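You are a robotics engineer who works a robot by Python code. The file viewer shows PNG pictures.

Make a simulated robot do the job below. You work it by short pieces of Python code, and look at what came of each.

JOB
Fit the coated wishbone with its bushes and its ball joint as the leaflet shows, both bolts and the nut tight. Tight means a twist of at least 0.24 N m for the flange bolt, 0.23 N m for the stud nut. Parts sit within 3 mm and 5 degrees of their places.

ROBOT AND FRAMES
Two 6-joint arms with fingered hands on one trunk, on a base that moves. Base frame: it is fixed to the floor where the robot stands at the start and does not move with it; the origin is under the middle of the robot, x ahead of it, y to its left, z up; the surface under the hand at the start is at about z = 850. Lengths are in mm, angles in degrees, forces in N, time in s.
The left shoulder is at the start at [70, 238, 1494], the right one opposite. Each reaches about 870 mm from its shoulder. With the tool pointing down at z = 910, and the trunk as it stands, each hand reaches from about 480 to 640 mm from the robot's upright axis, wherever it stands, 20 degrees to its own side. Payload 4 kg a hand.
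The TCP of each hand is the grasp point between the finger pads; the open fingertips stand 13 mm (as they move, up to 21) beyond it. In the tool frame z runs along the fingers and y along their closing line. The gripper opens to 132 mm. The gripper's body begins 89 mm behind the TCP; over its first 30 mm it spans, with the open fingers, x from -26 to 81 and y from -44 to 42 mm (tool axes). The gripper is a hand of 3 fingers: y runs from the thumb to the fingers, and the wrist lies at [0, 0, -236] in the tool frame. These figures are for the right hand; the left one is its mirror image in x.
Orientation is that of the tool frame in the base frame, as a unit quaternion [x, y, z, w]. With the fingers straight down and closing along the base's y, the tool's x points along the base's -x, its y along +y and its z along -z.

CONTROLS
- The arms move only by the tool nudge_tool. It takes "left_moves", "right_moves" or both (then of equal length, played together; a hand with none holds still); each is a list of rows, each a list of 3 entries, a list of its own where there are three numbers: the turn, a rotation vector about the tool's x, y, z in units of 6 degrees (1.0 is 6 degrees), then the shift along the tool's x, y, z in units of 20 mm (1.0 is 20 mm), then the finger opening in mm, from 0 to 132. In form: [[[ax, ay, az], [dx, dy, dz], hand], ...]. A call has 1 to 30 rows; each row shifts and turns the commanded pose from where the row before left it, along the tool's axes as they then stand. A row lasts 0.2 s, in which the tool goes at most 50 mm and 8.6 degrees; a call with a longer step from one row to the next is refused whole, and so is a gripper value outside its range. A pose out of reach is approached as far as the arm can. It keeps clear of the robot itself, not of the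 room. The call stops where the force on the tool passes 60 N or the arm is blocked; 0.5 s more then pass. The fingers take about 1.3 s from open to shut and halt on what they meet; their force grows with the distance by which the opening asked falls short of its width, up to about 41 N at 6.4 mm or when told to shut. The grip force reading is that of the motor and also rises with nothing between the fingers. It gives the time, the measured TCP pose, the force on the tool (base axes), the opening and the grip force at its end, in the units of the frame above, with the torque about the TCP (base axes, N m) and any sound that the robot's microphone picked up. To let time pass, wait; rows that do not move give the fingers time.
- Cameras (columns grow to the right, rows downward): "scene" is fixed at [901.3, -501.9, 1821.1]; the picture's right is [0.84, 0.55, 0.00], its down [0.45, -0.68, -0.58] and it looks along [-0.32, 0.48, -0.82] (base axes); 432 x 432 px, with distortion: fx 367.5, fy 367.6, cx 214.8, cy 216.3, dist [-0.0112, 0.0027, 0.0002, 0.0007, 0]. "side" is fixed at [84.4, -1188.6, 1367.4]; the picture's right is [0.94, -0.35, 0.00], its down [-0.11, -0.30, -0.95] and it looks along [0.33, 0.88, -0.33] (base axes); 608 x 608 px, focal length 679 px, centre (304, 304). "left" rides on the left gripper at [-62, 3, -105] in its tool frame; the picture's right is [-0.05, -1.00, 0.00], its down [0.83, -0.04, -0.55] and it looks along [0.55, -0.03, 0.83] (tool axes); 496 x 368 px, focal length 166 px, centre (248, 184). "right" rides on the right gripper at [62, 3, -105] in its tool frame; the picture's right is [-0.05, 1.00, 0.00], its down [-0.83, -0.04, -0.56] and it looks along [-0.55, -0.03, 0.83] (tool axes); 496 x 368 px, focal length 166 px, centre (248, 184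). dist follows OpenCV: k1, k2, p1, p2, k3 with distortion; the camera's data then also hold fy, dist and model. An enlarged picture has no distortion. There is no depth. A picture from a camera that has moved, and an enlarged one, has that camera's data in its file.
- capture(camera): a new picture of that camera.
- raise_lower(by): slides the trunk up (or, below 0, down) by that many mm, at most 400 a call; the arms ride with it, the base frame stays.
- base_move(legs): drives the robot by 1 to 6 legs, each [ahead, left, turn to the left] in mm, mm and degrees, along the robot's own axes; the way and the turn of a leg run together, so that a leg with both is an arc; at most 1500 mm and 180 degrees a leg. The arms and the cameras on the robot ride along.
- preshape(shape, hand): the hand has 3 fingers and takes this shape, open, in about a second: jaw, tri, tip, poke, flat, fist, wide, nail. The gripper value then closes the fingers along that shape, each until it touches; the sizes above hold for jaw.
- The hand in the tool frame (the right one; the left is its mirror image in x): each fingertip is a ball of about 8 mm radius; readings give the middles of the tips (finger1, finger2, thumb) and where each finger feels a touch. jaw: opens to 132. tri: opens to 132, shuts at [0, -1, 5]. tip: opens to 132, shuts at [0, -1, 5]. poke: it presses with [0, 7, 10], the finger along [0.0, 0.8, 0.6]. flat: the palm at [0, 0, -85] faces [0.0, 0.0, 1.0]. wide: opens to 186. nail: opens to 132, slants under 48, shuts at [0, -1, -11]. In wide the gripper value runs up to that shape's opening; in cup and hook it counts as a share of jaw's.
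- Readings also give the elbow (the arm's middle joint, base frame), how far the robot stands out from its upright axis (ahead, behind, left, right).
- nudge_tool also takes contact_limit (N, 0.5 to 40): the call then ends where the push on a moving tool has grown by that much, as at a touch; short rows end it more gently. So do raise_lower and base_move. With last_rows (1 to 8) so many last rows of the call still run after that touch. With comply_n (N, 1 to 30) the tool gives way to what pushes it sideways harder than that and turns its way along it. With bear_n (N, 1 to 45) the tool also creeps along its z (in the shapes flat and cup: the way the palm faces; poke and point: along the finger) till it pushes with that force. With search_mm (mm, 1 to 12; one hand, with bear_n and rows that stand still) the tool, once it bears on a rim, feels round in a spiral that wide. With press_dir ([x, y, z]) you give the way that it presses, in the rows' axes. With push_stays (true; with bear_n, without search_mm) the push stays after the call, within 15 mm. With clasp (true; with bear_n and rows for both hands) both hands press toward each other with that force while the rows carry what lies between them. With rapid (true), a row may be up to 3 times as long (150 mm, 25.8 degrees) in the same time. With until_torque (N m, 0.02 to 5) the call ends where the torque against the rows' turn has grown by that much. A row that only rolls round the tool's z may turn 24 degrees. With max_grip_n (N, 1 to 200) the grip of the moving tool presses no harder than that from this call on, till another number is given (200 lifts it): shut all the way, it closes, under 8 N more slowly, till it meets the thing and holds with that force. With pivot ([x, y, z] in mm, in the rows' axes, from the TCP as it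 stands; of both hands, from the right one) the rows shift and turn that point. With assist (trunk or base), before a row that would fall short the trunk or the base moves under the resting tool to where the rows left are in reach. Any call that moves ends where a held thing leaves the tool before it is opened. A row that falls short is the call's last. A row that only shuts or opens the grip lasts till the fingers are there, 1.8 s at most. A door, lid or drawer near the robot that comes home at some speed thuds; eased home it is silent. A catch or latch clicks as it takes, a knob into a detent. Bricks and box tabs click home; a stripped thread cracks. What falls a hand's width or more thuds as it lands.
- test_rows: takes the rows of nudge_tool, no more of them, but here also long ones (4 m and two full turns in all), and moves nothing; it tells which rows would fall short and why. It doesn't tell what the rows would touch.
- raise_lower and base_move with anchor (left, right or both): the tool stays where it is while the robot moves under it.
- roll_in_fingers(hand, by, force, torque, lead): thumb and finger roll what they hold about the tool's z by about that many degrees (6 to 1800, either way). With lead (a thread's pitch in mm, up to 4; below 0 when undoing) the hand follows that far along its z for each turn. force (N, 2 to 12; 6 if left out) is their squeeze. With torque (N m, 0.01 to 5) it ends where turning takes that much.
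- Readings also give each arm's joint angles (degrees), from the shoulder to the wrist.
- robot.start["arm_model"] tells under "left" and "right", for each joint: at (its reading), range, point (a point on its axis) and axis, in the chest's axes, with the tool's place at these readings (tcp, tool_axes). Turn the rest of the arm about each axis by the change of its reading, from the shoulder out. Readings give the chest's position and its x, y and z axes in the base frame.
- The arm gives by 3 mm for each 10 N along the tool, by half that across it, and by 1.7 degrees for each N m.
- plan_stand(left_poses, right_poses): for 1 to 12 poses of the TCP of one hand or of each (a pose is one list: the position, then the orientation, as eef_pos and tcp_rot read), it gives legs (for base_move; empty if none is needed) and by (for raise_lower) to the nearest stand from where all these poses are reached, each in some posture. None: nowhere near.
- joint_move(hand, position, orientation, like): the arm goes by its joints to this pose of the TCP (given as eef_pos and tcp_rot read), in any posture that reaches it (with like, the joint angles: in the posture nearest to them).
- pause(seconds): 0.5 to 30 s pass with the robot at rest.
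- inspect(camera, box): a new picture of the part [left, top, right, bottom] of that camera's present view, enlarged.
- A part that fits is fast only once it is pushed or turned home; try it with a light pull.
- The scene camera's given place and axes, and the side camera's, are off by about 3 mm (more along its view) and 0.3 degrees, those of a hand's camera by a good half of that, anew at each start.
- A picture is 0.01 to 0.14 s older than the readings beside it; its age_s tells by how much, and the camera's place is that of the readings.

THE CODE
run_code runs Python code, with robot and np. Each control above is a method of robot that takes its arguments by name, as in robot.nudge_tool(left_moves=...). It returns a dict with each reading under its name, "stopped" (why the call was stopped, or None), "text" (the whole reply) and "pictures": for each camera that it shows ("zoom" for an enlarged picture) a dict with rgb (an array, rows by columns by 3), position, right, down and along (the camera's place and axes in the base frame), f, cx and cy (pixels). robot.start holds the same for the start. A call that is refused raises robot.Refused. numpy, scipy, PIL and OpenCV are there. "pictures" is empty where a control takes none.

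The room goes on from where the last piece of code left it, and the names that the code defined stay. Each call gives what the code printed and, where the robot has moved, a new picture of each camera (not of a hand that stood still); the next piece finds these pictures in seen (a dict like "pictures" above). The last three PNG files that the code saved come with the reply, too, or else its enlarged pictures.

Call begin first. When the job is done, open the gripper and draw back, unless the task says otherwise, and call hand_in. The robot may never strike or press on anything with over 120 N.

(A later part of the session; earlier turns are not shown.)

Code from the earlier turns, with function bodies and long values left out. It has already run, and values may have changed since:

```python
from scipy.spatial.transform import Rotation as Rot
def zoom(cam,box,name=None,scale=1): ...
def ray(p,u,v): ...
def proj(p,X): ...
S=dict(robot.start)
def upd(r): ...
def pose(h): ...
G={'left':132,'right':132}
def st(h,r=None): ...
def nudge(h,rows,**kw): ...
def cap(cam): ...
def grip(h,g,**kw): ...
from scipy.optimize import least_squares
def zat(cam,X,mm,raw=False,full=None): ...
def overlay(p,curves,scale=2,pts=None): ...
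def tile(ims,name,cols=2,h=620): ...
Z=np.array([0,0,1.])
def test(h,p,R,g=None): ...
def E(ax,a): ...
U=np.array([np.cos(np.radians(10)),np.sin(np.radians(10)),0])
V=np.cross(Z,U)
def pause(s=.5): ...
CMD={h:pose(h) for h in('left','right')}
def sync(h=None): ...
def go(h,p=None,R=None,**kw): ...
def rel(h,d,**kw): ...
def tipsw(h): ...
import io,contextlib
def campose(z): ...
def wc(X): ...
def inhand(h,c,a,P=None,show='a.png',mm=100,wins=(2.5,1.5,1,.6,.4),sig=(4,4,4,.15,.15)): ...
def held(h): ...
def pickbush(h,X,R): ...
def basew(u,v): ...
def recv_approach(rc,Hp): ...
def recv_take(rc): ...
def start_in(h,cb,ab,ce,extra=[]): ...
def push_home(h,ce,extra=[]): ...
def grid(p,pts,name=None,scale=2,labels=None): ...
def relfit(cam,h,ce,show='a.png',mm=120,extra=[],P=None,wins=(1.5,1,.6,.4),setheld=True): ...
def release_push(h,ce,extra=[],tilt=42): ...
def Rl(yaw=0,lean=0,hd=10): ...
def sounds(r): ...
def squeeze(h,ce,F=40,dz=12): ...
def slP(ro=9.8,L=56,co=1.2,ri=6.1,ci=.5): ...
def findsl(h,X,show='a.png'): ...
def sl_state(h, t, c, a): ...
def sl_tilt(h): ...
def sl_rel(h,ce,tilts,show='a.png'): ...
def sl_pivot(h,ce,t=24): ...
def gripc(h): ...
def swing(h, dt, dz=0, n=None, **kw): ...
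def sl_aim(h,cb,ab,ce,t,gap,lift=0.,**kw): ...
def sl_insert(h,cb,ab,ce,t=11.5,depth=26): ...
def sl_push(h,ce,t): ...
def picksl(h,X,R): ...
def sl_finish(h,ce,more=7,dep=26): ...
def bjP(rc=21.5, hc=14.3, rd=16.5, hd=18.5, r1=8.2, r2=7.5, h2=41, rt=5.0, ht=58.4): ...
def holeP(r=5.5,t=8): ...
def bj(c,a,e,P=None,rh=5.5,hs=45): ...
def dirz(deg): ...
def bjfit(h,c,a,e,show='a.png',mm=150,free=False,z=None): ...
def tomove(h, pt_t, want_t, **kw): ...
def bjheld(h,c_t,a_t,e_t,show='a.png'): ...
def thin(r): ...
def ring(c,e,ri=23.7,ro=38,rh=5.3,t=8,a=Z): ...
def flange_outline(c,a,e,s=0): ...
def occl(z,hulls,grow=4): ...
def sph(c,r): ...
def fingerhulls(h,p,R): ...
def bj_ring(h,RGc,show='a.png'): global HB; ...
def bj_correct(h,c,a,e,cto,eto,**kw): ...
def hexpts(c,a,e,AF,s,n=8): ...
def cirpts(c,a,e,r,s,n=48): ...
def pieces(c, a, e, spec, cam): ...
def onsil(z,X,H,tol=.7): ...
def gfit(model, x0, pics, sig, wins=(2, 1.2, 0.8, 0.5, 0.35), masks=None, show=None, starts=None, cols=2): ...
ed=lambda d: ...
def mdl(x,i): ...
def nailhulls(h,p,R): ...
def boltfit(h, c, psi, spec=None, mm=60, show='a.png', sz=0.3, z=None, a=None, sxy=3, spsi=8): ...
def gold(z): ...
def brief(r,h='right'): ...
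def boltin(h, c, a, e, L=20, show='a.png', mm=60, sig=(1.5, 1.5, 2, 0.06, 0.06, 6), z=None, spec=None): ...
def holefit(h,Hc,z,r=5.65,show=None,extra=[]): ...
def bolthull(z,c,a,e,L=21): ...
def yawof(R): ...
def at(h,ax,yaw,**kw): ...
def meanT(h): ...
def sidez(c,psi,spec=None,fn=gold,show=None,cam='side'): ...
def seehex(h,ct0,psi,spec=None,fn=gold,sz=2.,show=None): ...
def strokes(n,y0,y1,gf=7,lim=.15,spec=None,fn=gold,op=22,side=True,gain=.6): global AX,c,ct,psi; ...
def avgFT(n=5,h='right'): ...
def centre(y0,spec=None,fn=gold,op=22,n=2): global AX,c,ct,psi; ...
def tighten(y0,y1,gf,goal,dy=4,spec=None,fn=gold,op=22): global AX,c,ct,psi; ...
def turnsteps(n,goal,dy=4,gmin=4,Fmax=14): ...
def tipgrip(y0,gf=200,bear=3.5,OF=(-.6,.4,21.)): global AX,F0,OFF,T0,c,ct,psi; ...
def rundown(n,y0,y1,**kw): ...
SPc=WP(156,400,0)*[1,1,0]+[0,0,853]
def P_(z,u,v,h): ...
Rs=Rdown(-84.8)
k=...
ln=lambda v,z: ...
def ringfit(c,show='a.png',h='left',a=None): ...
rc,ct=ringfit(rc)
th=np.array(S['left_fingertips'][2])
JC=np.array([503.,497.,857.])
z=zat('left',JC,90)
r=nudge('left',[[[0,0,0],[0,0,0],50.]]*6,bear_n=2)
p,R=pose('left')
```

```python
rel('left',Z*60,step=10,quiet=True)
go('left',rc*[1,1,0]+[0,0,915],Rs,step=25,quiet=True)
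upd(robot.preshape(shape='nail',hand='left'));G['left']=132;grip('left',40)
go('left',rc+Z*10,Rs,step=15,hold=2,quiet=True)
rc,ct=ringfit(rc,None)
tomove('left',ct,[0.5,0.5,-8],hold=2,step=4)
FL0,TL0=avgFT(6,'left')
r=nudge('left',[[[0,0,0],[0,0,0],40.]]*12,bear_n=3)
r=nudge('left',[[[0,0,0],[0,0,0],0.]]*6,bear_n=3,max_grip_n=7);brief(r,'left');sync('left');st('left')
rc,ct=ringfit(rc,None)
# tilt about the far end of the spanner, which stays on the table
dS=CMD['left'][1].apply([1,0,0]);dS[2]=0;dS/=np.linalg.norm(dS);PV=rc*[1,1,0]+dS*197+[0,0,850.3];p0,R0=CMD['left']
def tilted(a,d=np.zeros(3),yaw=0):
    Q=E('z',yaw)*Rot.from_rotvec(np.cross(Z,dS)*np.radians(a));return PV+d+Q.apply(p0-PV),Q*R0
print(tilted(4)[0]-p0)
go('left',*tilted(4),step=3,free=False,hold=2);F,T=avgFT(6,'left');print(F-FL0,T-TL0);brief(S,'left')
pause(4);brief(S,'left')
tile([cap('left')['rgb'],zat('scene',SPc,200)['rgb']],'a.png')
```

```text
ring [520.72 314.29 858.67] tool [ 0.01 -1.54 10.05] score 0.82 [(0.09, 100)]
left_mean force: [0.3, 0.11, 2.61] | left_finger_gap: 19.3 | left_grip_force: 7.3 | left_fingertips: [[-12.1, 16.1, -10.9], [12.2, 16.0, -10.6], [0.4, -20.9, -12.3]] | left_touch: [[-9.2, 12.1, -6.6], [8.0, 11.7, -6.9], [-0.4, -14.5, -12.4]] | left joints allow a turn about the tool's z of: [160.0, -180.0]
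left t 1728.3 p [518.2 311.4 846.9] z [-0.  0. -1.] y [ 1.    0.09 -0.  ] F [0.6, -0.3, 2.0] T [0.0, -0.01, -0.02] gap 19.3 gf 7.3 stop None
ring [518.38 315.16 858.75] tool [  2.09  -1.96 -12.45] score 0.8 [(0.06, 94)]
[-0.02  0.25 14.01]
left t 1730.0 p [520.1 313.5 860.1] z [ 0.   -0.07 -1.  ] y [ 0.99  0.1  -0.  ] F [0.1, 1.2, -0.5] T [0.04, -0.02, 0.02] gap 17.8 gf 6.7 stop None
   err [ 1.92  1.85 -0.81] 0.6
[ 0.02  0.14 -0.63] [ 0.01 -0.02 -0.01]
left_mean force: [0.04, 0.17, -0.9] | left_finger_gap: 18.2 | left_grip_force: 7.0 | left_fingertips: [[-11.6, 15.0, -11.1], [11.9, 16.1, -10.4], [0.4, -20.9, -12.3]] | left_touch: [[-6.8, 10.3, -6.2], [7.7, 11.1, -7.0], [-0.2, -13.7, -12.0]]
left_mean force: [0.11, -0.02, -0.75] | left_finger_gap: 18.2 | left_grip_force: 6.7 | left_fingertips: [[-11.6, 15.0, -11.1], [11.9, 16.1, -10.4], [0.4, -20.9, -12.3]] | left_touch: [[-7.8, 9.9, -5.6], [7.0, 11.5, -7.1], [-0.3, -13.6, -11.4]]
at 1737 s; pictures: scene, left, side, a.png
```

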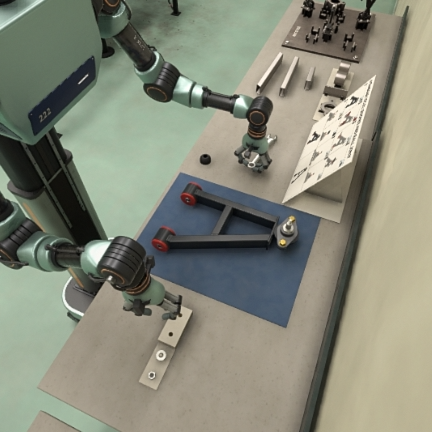

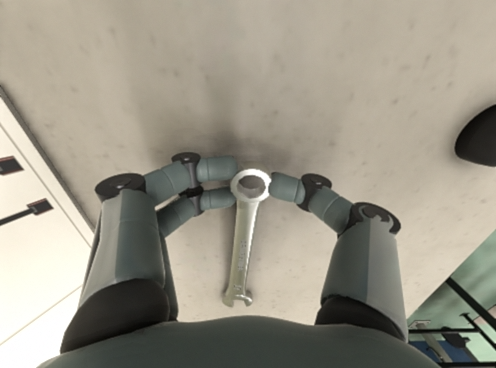

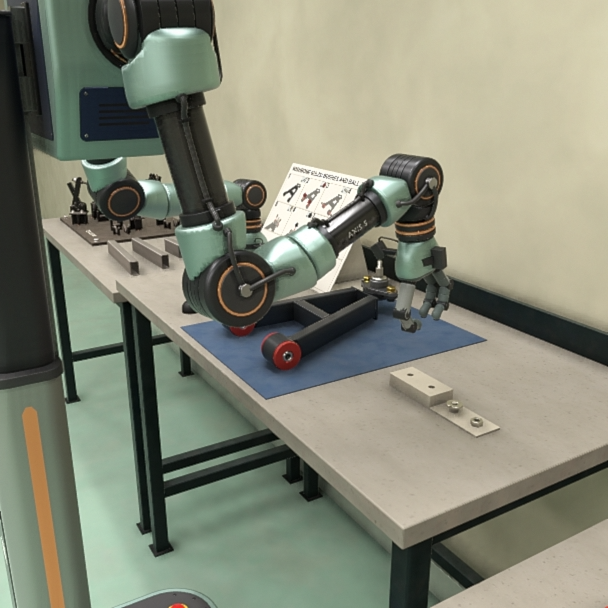

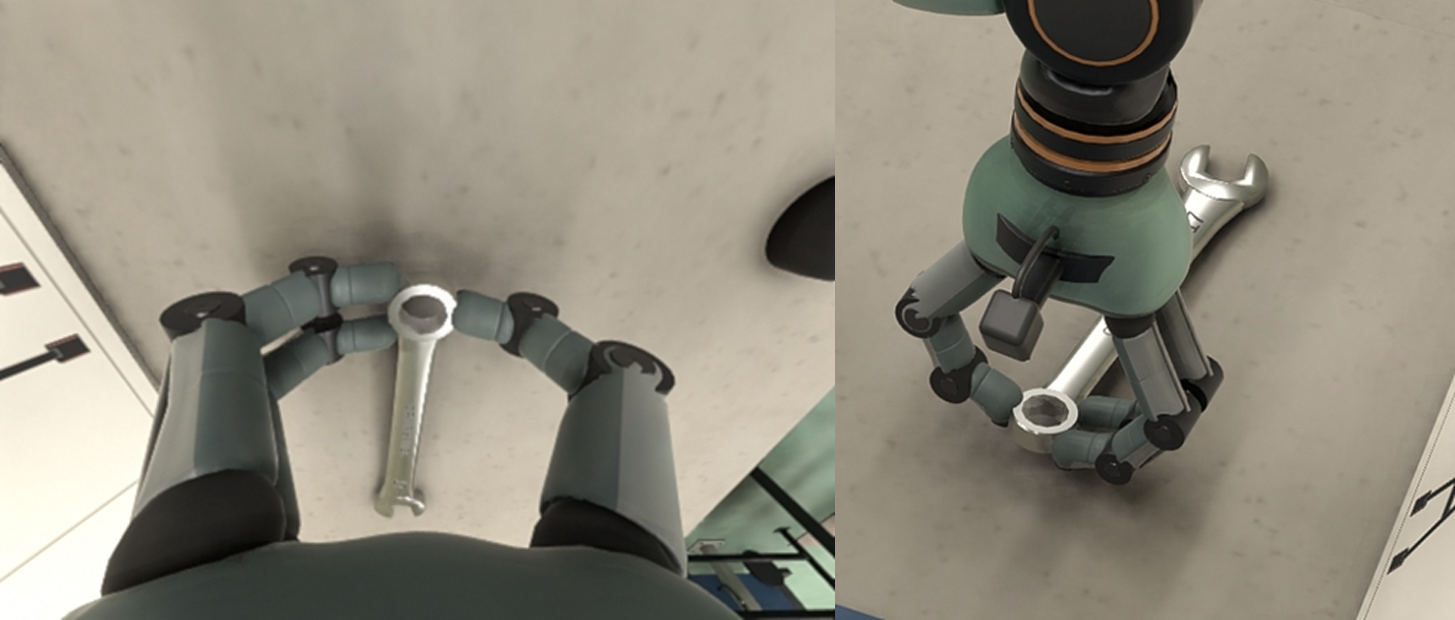

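```python
print(wc(rc))
d1=-V*140+U*8
go('left',*tilted(4,d1),step=12,free=False,quiet=True);brief(S,'left')
go('left',*tilted(11,d1),step=8,free=False,quiet=True);go('left',*tilted(18,d1),step=8,free=False,quiet=True,hold=1);brief(S,'left')
p,R=pose('left');rw=p+R.apply([2,-2,-12.4]);print(wc(rw))
d2=d1+V*(93-wc(rw)[1])
if S['left_finger_gap']>14:
    go('left',*tilted(18,d2),step=8,free=False,hold=2,contact_limit=4);F,T=avgFT(3,'left');print(F-FL0,T-TL0);brief(S,'left')
p,R=pose('left');rw=p+R.apply([2,-2,-12.4]);print(wc(rw))
tile([cap('left')['rgb'],zat('scene',rw+V*60,250)['rgb']],'a.png')
```

```text
[139.91 307.54 -23.25]
left_finger_gap: 18.3 | left_grip_force: 7.3 | left_fingertips: [[-11.6, 15.0, -11.1], [11.9, 16.1, -10.4], [0.4, -20.9, -12.3]] | left_touch: [[-7.2, 10.0, -7.1], [6.4, 11.0, -7.3], [-0.3, -14.0, -11.9]] | left joints allow a turn about the tool's z of: [160.0, -170.0]
left_finger_gap: 18.3 | left_grip_force: 7.3 | left_fingertips: [[-11.6, 15.0, -11.1], [11.9, 16.1, -10.4], [0.4, -20.9, -12.3]] | left_touch: [[-7.1, 10.1, -7.0], [7.7, 10.8, -7.2], [0.3, -13.7, -12.2]] | left joints allow a turn about the tool's z of: [170.0, -170.0]
[150.21 181.42  35.67]
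left t 1748.5 p [567.5  99.4 907.6] z [ 0.03 -0.31 -0.95] y [ 1.    0.09 -0.  ] F [0.5, -1.0, 0.2] T [0.02, 0.02, 0.0] gap 18.0 gf 7.5 stop None
   err [ 2.51  2.82 -1.5 ] 0.37
[-0.08  0.09 -0.48] [-0.   -0.02 -0.  ]
left_mean force: [-0.03, -0.03, -0.44] | left_finger_gap: 18.1 | left_grip_force: 6.5 | left_fingertips: [[-11.6, 15.0, -11.1], [12.0, 15.7, -10.8], [0.4, -20.9, -12.3]] | left_touch: [[-7.2, 9.8, -6.9], [7.3, 9.9, -7.7], [-0.3, -13.9, -11.8]]
[148.91  91.97  36.57]
at 1750 s; pictures: scene, left, side, a.png
```

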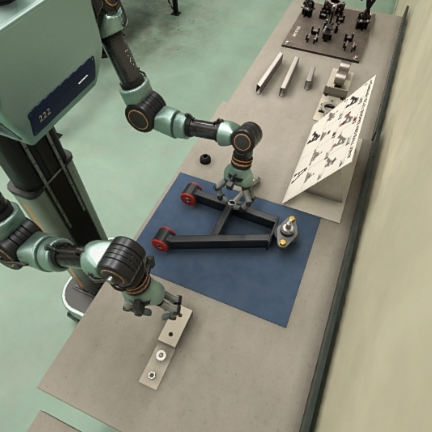

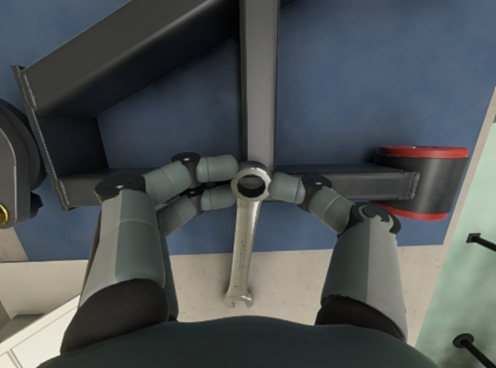

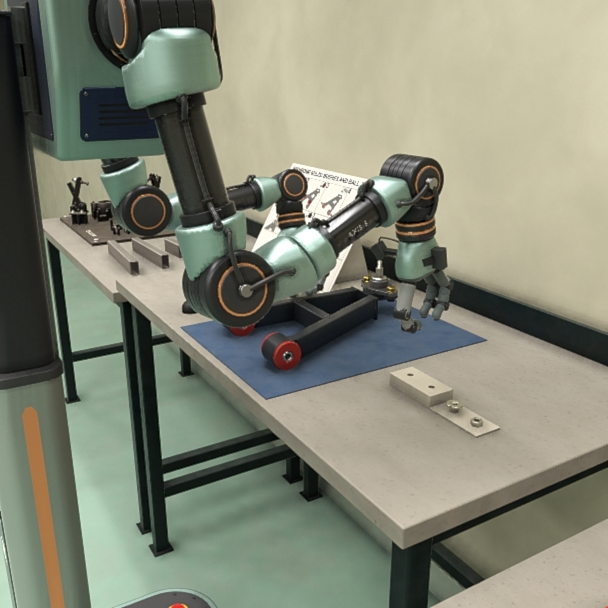

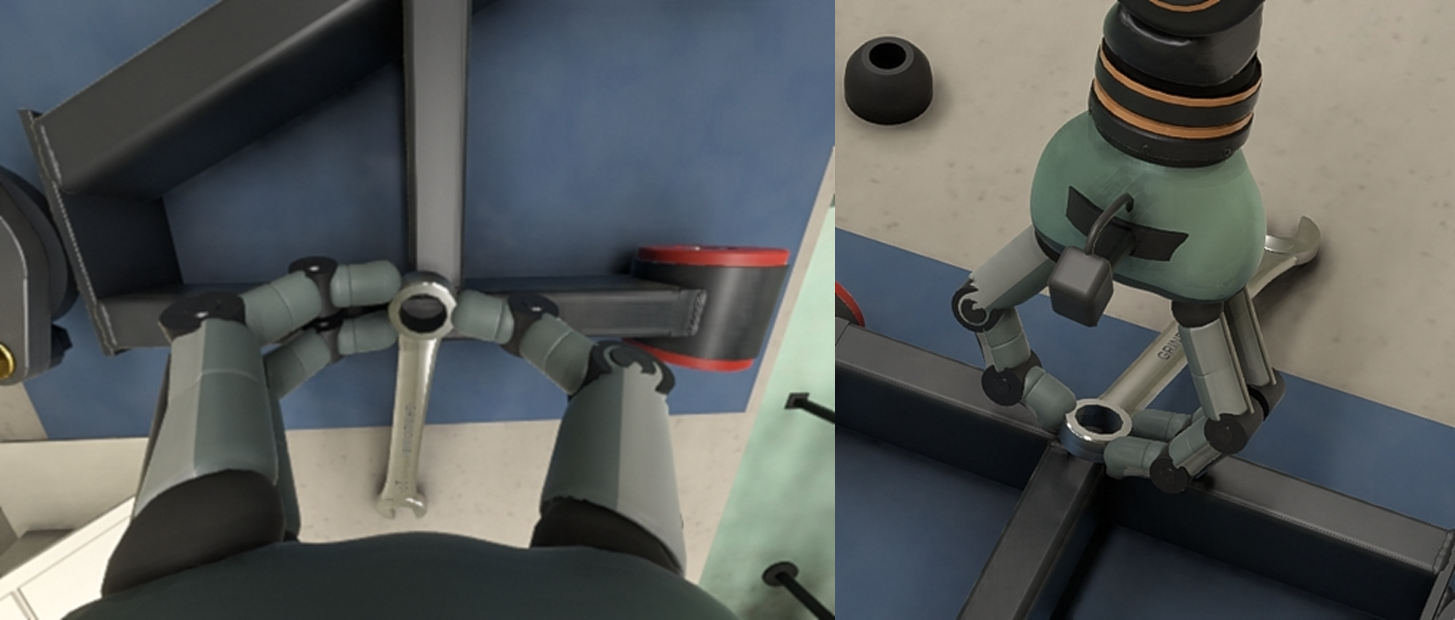

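```python
r=go('left',*tilted(15,d2+dS*3),step=1,free=False,contact_limit=2);F,T=avgFT(3,'left');print(F-FL0);brief(S,'left')
nudge('left',[[[0,0,0],[0,0,0],0.]]*3,max_grip_n=2)
for g in(22,26,32,40): grip('left',g)
sync('left');R=CMD['left'][1];rel('left',R.apply([0,0,-30]),step=8,quiet=True,hold=2)
tile([cap('left')['rgb'],zat('scene',rw+V*60,250)['rgb']],'a.png')
```

```text
left t 1751.8 p [568.4  99.8 903.2] z [ 0.02 -0.29 -0.96] y [ 1.    0.09 -0.  ] F [-0.3, 0.4, 0.1] T [0.01, 0.0, 0.01] gap 17.9 gf 7.2 stop stopped in row 6 (left hand): the force on the tool changed by as much as was asked; the commanded pose now lies on the row's line, as far along as the tool got
   err [3.43 3.04 4.23] 2.03
[0.06 0.02 0.01]
left_mean force: [-0.16, 0.13, -0.2] | left_finger_gap: 17.9 | left_grip_force: 6.6 | left_fingertips: [[-11.6, 15.0, -11.1], [11.8, 15.4, -10.0], [0.4, -20.9, -12.3]] | left_touch: [[-6.6, 10.5, -6.7], [8.2, 10.1, -5.9], [-0.2, -13.9, -12.3]]
at 1759 s; pictures: scene, left, side, a.png
```

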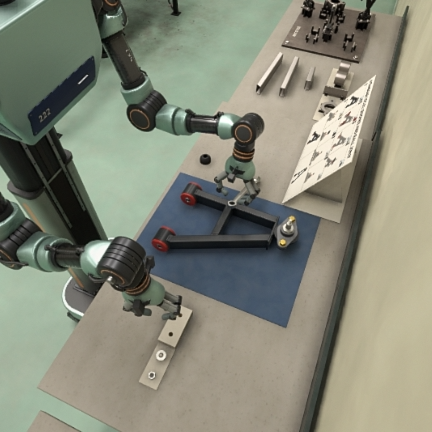

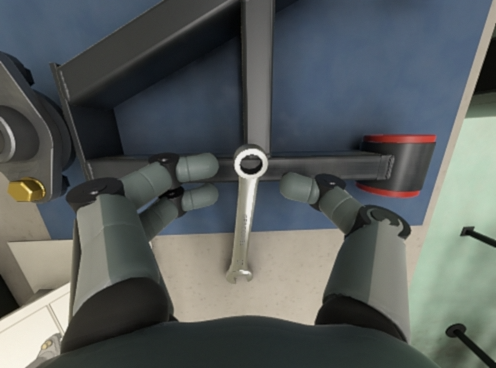

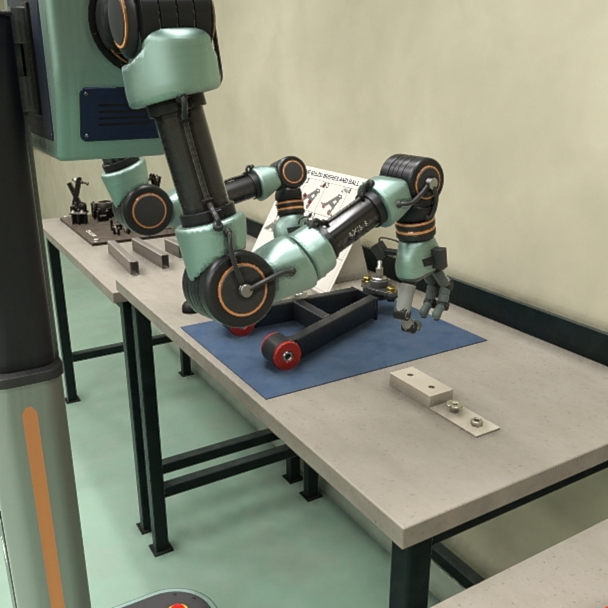

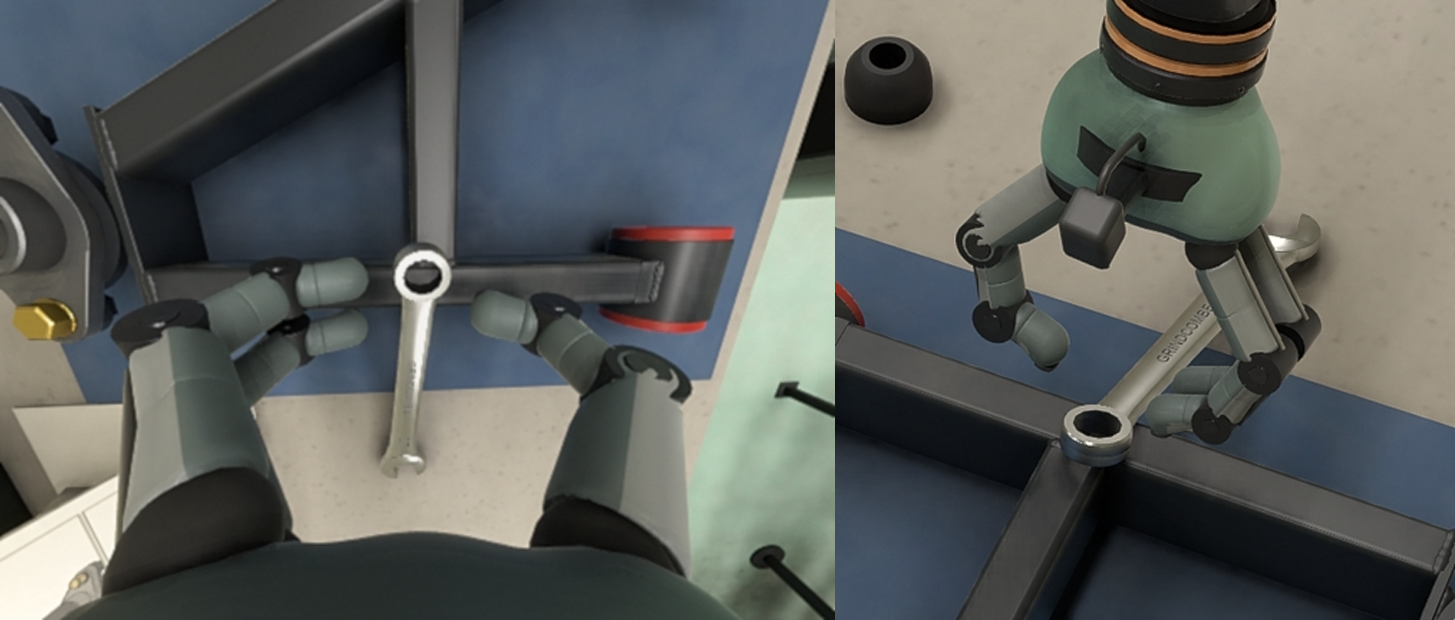

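```python
p,R=pose('left');aS=-R.apply([0,0,1])
v1=[zat('left',p+R.apply([2,-2,18]),70),zat('left',p+R.apply([185,5,18]),70)]
rel('left',R.apply([97,0,0]),step=15,quiet=True,hold=2)
p2,R2=pose('left');v2=[zat('left',p+R.apply([97,2,20]),70),zat('left',p+R.apply([185,5,18]),70)]
v3=[zat('scene',p+R.apply([2,-2,18]),60)]
tile([z['rgb'] for z in v1+v2],'a.png')
```

```text
at 1761 s; pictures: scene, left, side, a.png
```

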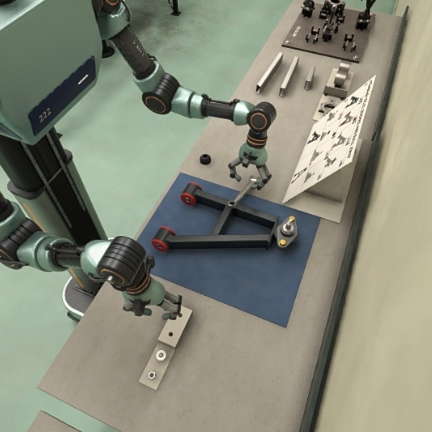

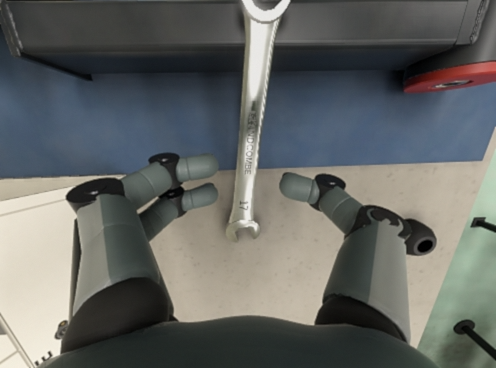

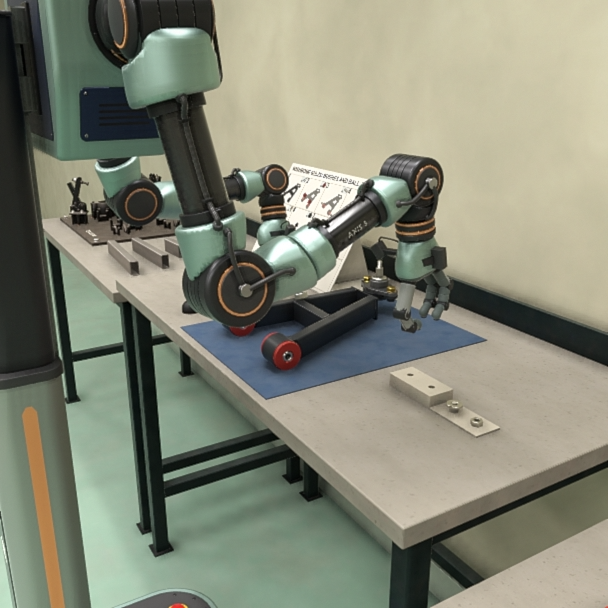

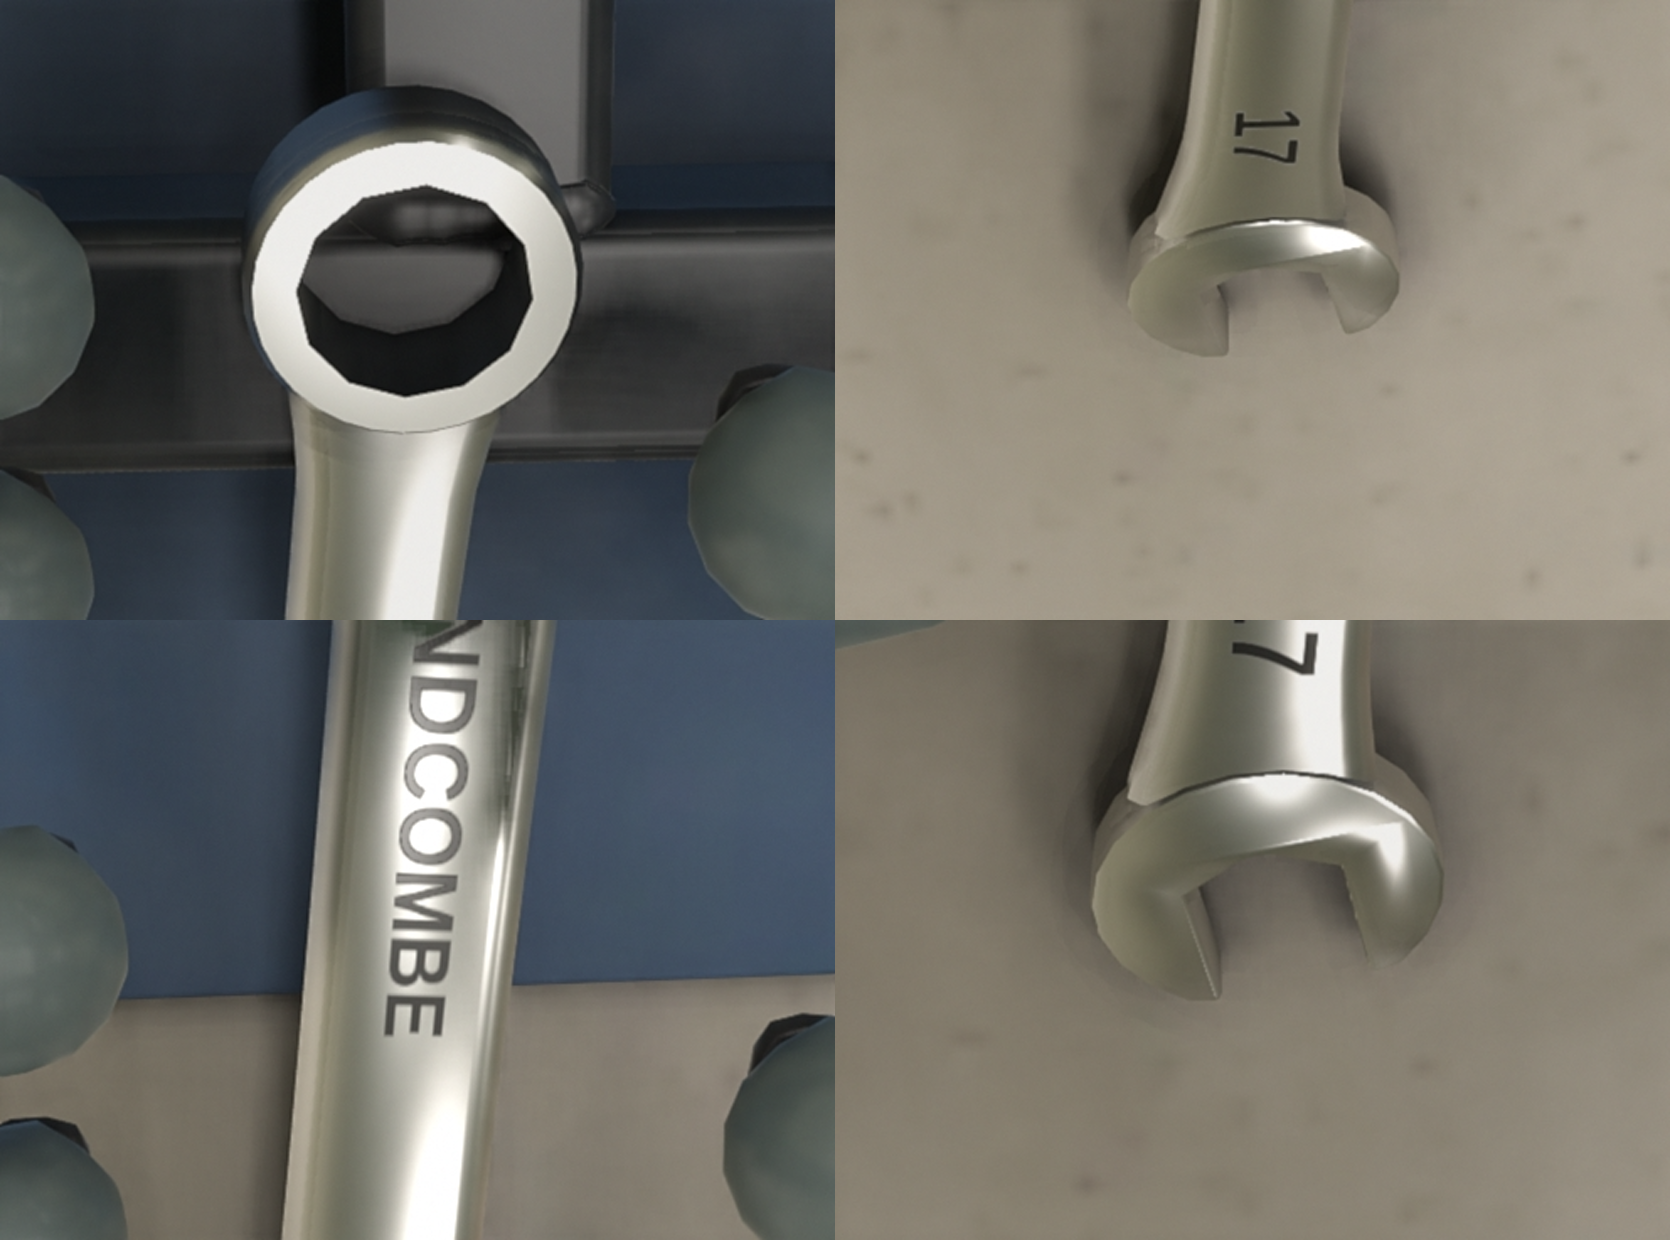

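```python
SM=dict(Ltip=[200.3,-3.0,3.6],Rtip=[195.3,14.75,3.6],Lin=[182.2,-7.45,3.6],Rin=[177.75,8.75,3.6],apex=[176.1,.4,3.6],ring=[0,0,5.5])
SM={n:np.array(v) for n,v in SM.items()}
rv=[(427,186),(484,199),(523,237),(533,290),(513,345),(465,384),(406,397),(350,384),(309,345),(297,291),(316,237),(364,198)]
# spanner frame: x along the handle, z up
Rsp0=Rot.from_matrix(np.stack([R.apply([1,0,0]),-R.apply([0,1,0]),-R.apply([0,0,1])],1));c0=p+R.apply([2,-2,23])
def spose(x): return c0+x[:3],Rsp0*Rot.from_rotvec(x[3:6])
def f(x):
    c_,Q=spose(x);o=x[6:9];r=[]
    for u,v in rv:
        o_,d_=ray(v1[0],u*k,v*k);o_=Q.inv().apply(o_+o-c_);d_=Q.inv().apply(d_);X=o_+d_*(5.5-o_[2])/d_[2];r.append((np.hypot(X[0],X[1])-9.83)/.12)
    for z,n,u,v,oo in((v1[1],'Ltip',1226-835,353,o),(v1[1],'Rtip',1347-835,331,o),(v2[1],'Ltip',1218-835,997-620,0),(v2[1],'Rtip',1374-835,966-620,0),(v2[1],'Lin',1183-835,897-620,0),(v2[1],'Rin',1341-835,866-620,0)):
        r+=list((proj(z,c_+Q.apply(SM[n])-oo)-np.array([u,v])*k)/2.)
    for (u1,v1_),(u2,v2_) in(((331,5),(556,5)),((283,615),(483,615))):
        t=[]
        for u,v in((u1,v1_),(u2,v2_)):
            o_,d_=ray(v2[0],u*k,v*k);o_=Q.inv().apply(o_-c_);d_=Q.inv().apply(d_);t.append((o_+d_*(0-o_[2])/d_[2])[1])
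        r.append(sum(t)/2/.3)
    r.append(((c_+Q.apply([199.5,-3,-3.6]))[2]-850.3)/.7)
    return np.r_[r,o/.9,x[3]/.04]
k=368/620
sol=least_squares(f,np.zeros(9));cs_,Qs=spose(sol.x);print(sol.x.round(3),np.abs(sol.fun).max().round(1),wc(cs_),Qs.apply([1,0,0]),Qs.apply([0,1,0]))
pc,Rc=campose(v2[0]);print('mid in tool',Rc.inv().apply(cs_+Qs.apply([97,0,0])-pc),(Rc.inv()*Qs).apply([1,0,0]),(Rc.inv()*Qs).apply([0,1,0]))
pts=cs_+Qs.apply(np.array(list(SM.values())))
tile([overlay(v2[1],[pts]),overlay(v2[0],[cs_+Qs.apply([[s,t,0] for s in range(60,140,2) for t in(-8.6,8.6)])])],'a.png')
```

```text
[ 1.51 -2.34  1.49 -0.1   0.01 -0.03 -0.17 -0.5   0.25] 2.4 [150.29  88.29  30.5 ] [-0.05  0.95 -0.3 ] [-0.99 -0.09 -0.1 ]
mid in tool [-1.    0.28 21.9 ] [1.   0.03 0.01] [ 0.03 -0.99  0.1 ]
at 1761 s; pictures: a.png
```

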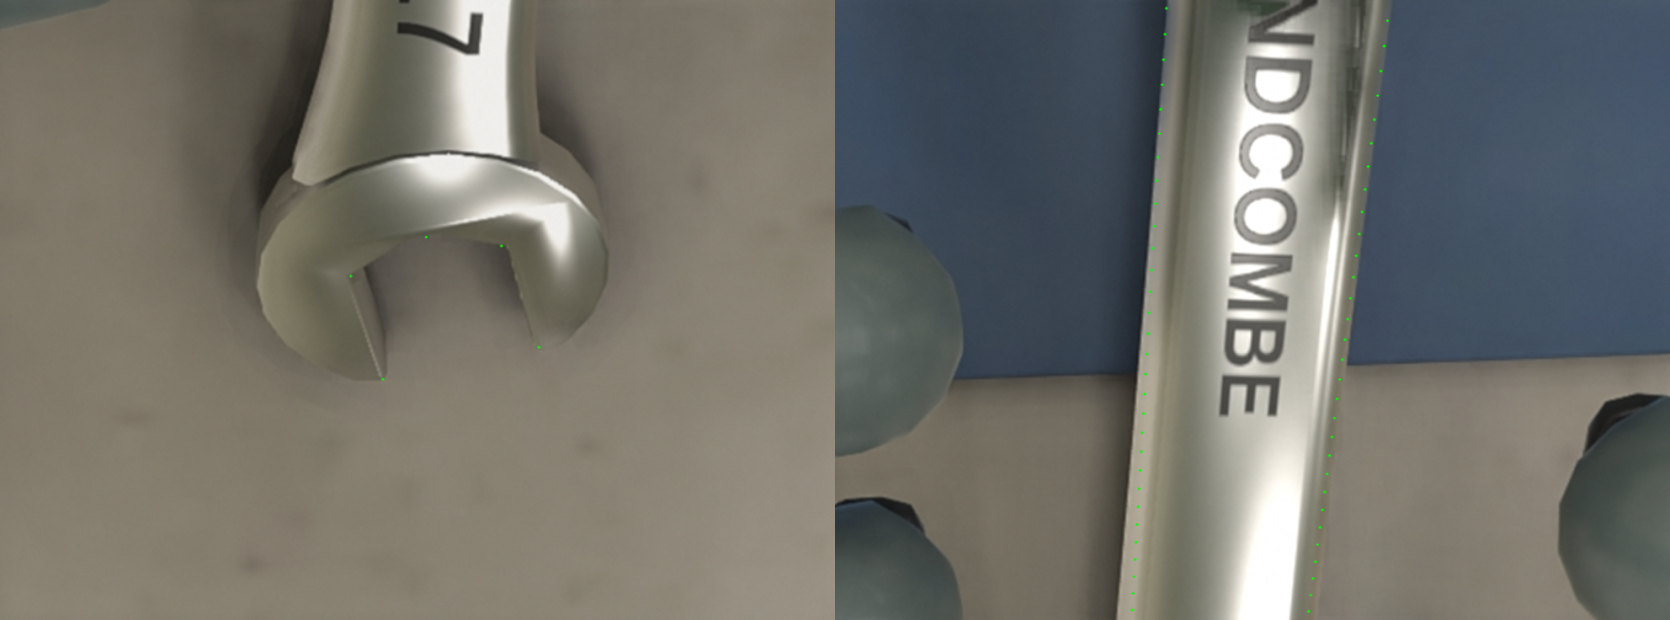

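```python
Qt=Rc.inv()*Qs;mt=Rc.inv().apply(cs_+Qs.apply([97,0,0])-pc)
pC,RC=CMD['left'];mw=pC+RC.apply(mt);Qw=RC*Qt
Rg=Qw*E('x',180)*E('x',-2.3)
print((Rg.inv()*Qw).apply([0,1,0]))   # spanner's left side (thumb side) should lie a little higher (more negative z)
go('left',mw-Rg.apply([0,-.7,8]),Rg,g=30,step=5,free=False,hold=2,quiet=True)
FL0,TL0=avgFT(8,'left')
go('left',mw-Rg.apply([0,-.7,-11.7]),Rg,step=3,free=False,hold=3,contact_limit=3)
r=nudge('left',[[[0,0,0],[0,0,0],0.]]*6,max_grip_n=4);brief(r,'left')
tt=[]
for i in range(6): pause(.5);tt.append(S['left_touch'])
print(np.mean(tt,0),S['left_fingertips'])
p,R=pose('left');tile([zat('left',p+R.apply([0,0,-11]),70)['rgb'],zat('scene',p,100)['rgb']],'a.png')
```

```text
[ 0.   -1.   -0.04]
left t 1768.0 p [562.6 190.5 873.2] z [ 0.16 -0.28 -0.95] y [0.99 0.1  0.14] F [-0.6, 0.4, -0.5] T [0.03, -0.01, 0.03] gap 30.5 gf 0.1 stop None
   err [ 0.04  0.46 -1.29] 0.18
left_mean force: [0.11, 0.1, 0.06] | left_finger_gap: 13.8 | left_grip_force: 4.3 | left_fingertips: [[-12.1, 14.7, -10.8], [11.9, 14.1, -11.1], [0.0, -17.8, -10.7]] | left_touch: [[-10.1, 6.6, -10.8], [12.5, 6.9, -11.0], [0.1, -10.6, -11.2]] | left joints allow a turn about the tool's z of: [160.0, -180.0]
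[[-10.98   7.12 -11.17]
 [ 11.82   6.93 -11.  ]
 [ -0.03 -10.97 -11.2 ]] [[-12.1, 14.7, -10.8], [11.9, 14.1, -11.1], [0.0, -17.8, -10.7]]
at 1773 s; pictures: scene, left, side, a.png
```

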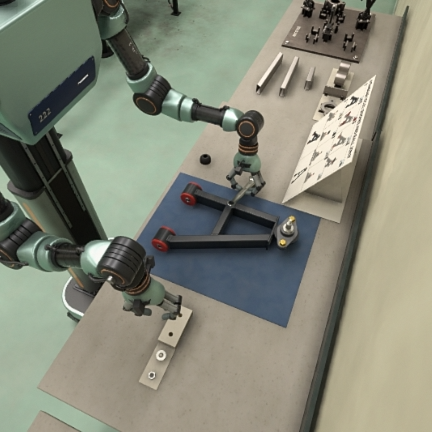

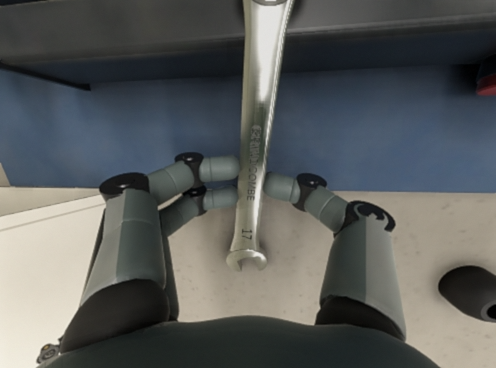

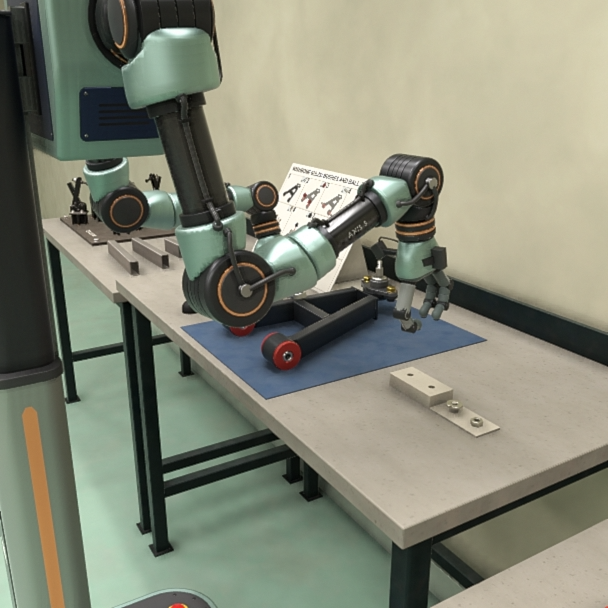

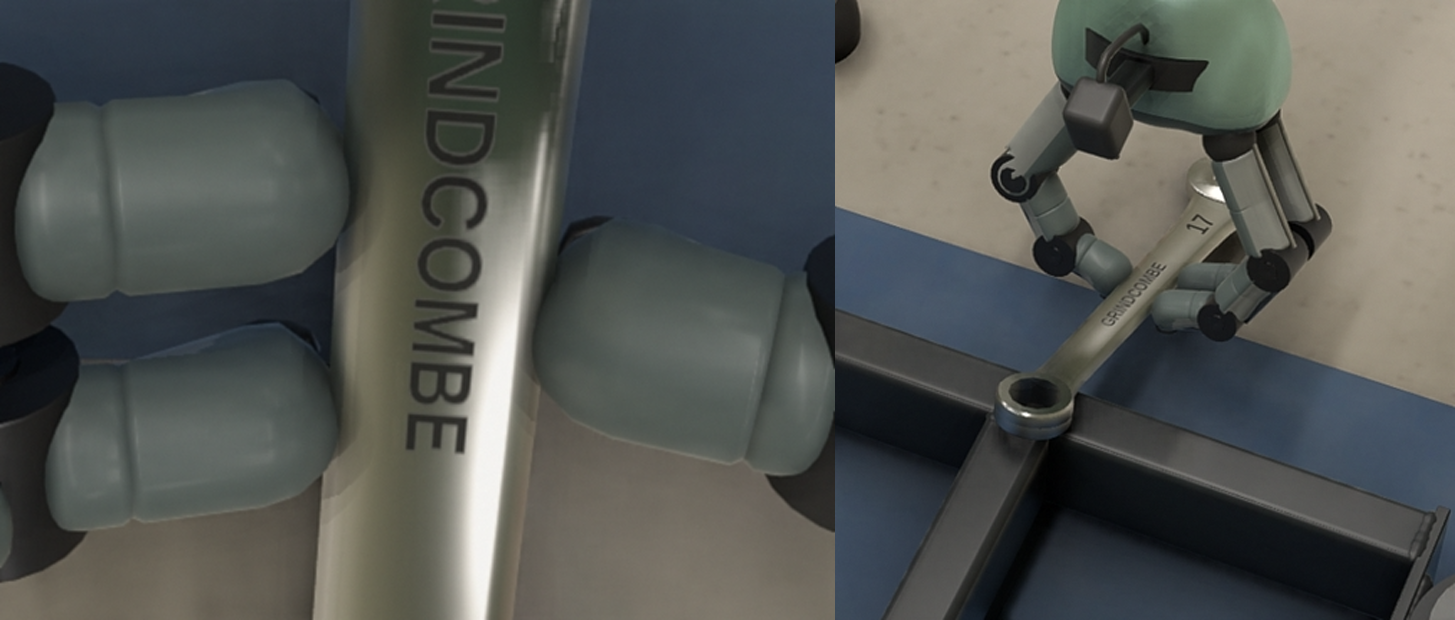

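```python
nudge('left',[[[0,0,0],[0,0,0],0.]]*3,max_grip_n=12)
rel('left',Z*8,step=2,hold=2,free=False,quiet=True)
p,R=pose('left');BOXJ=None
def jawpic():
    return zoom('left',[207,226,290,288])
ims=[]
for k_ in range(3):
    F,T=avgFT(8,'left');tt=[]
    print(S['clock'],(F-FL0).round(2),R.inv().apply(T-TL0).round(3),S['left_finger_gap'],S['left_grip_force'],S['left_fingertips'],S.get('left_touch'))
    ims+=[jawpic()['rgb'],zat('left',p+R.apply([0,0,-11]),70)['rgb']]
    if k_<2: pause(6)
tile([ims[0],ims[1],ims[4],ims[5]],'a.png')
```

```text
1779.5 [-0.09  0.25 -1.4 ] [-0.02  0.   -0.  ] 12.3 12.0 [[-12.0, 12.2, -10.9], [12.5, 12.6, -10.7], [0.2, -16.6, -12.4]] [[-11.4, 7.3, -11.5], [12.7, 7.7, -10.7], [0.2, -11.0, -12.2]]
1789.6 [-0.07  0.06 -1.32] [-0.    0.01 -0.  ] 11.6 12.1 [[-12.0, 12.2, -10.9], [11.4, 12.3, -11.2], [0.3, -16.8, -11.4]] [[-10.7, 7.3, -11.3], [12.0, 7.3, -11.9], [0.8, -10.9, -10.6]]
1799.7 [-0.19  0.2  -1.38] [ 0.    0.   -0.01] 11.7 12.1 [[-11.7, 13.3, -10.6], [12.6, 12.7, -11.1], [0.0, -16.7, -11.6]] [[-10.8, 7.1, -12.0], [11.4, 6.9, -11.3], [0.0, -10.5, -12.7]]
at 1800 s; pictures: scene, left, side, a.png
```

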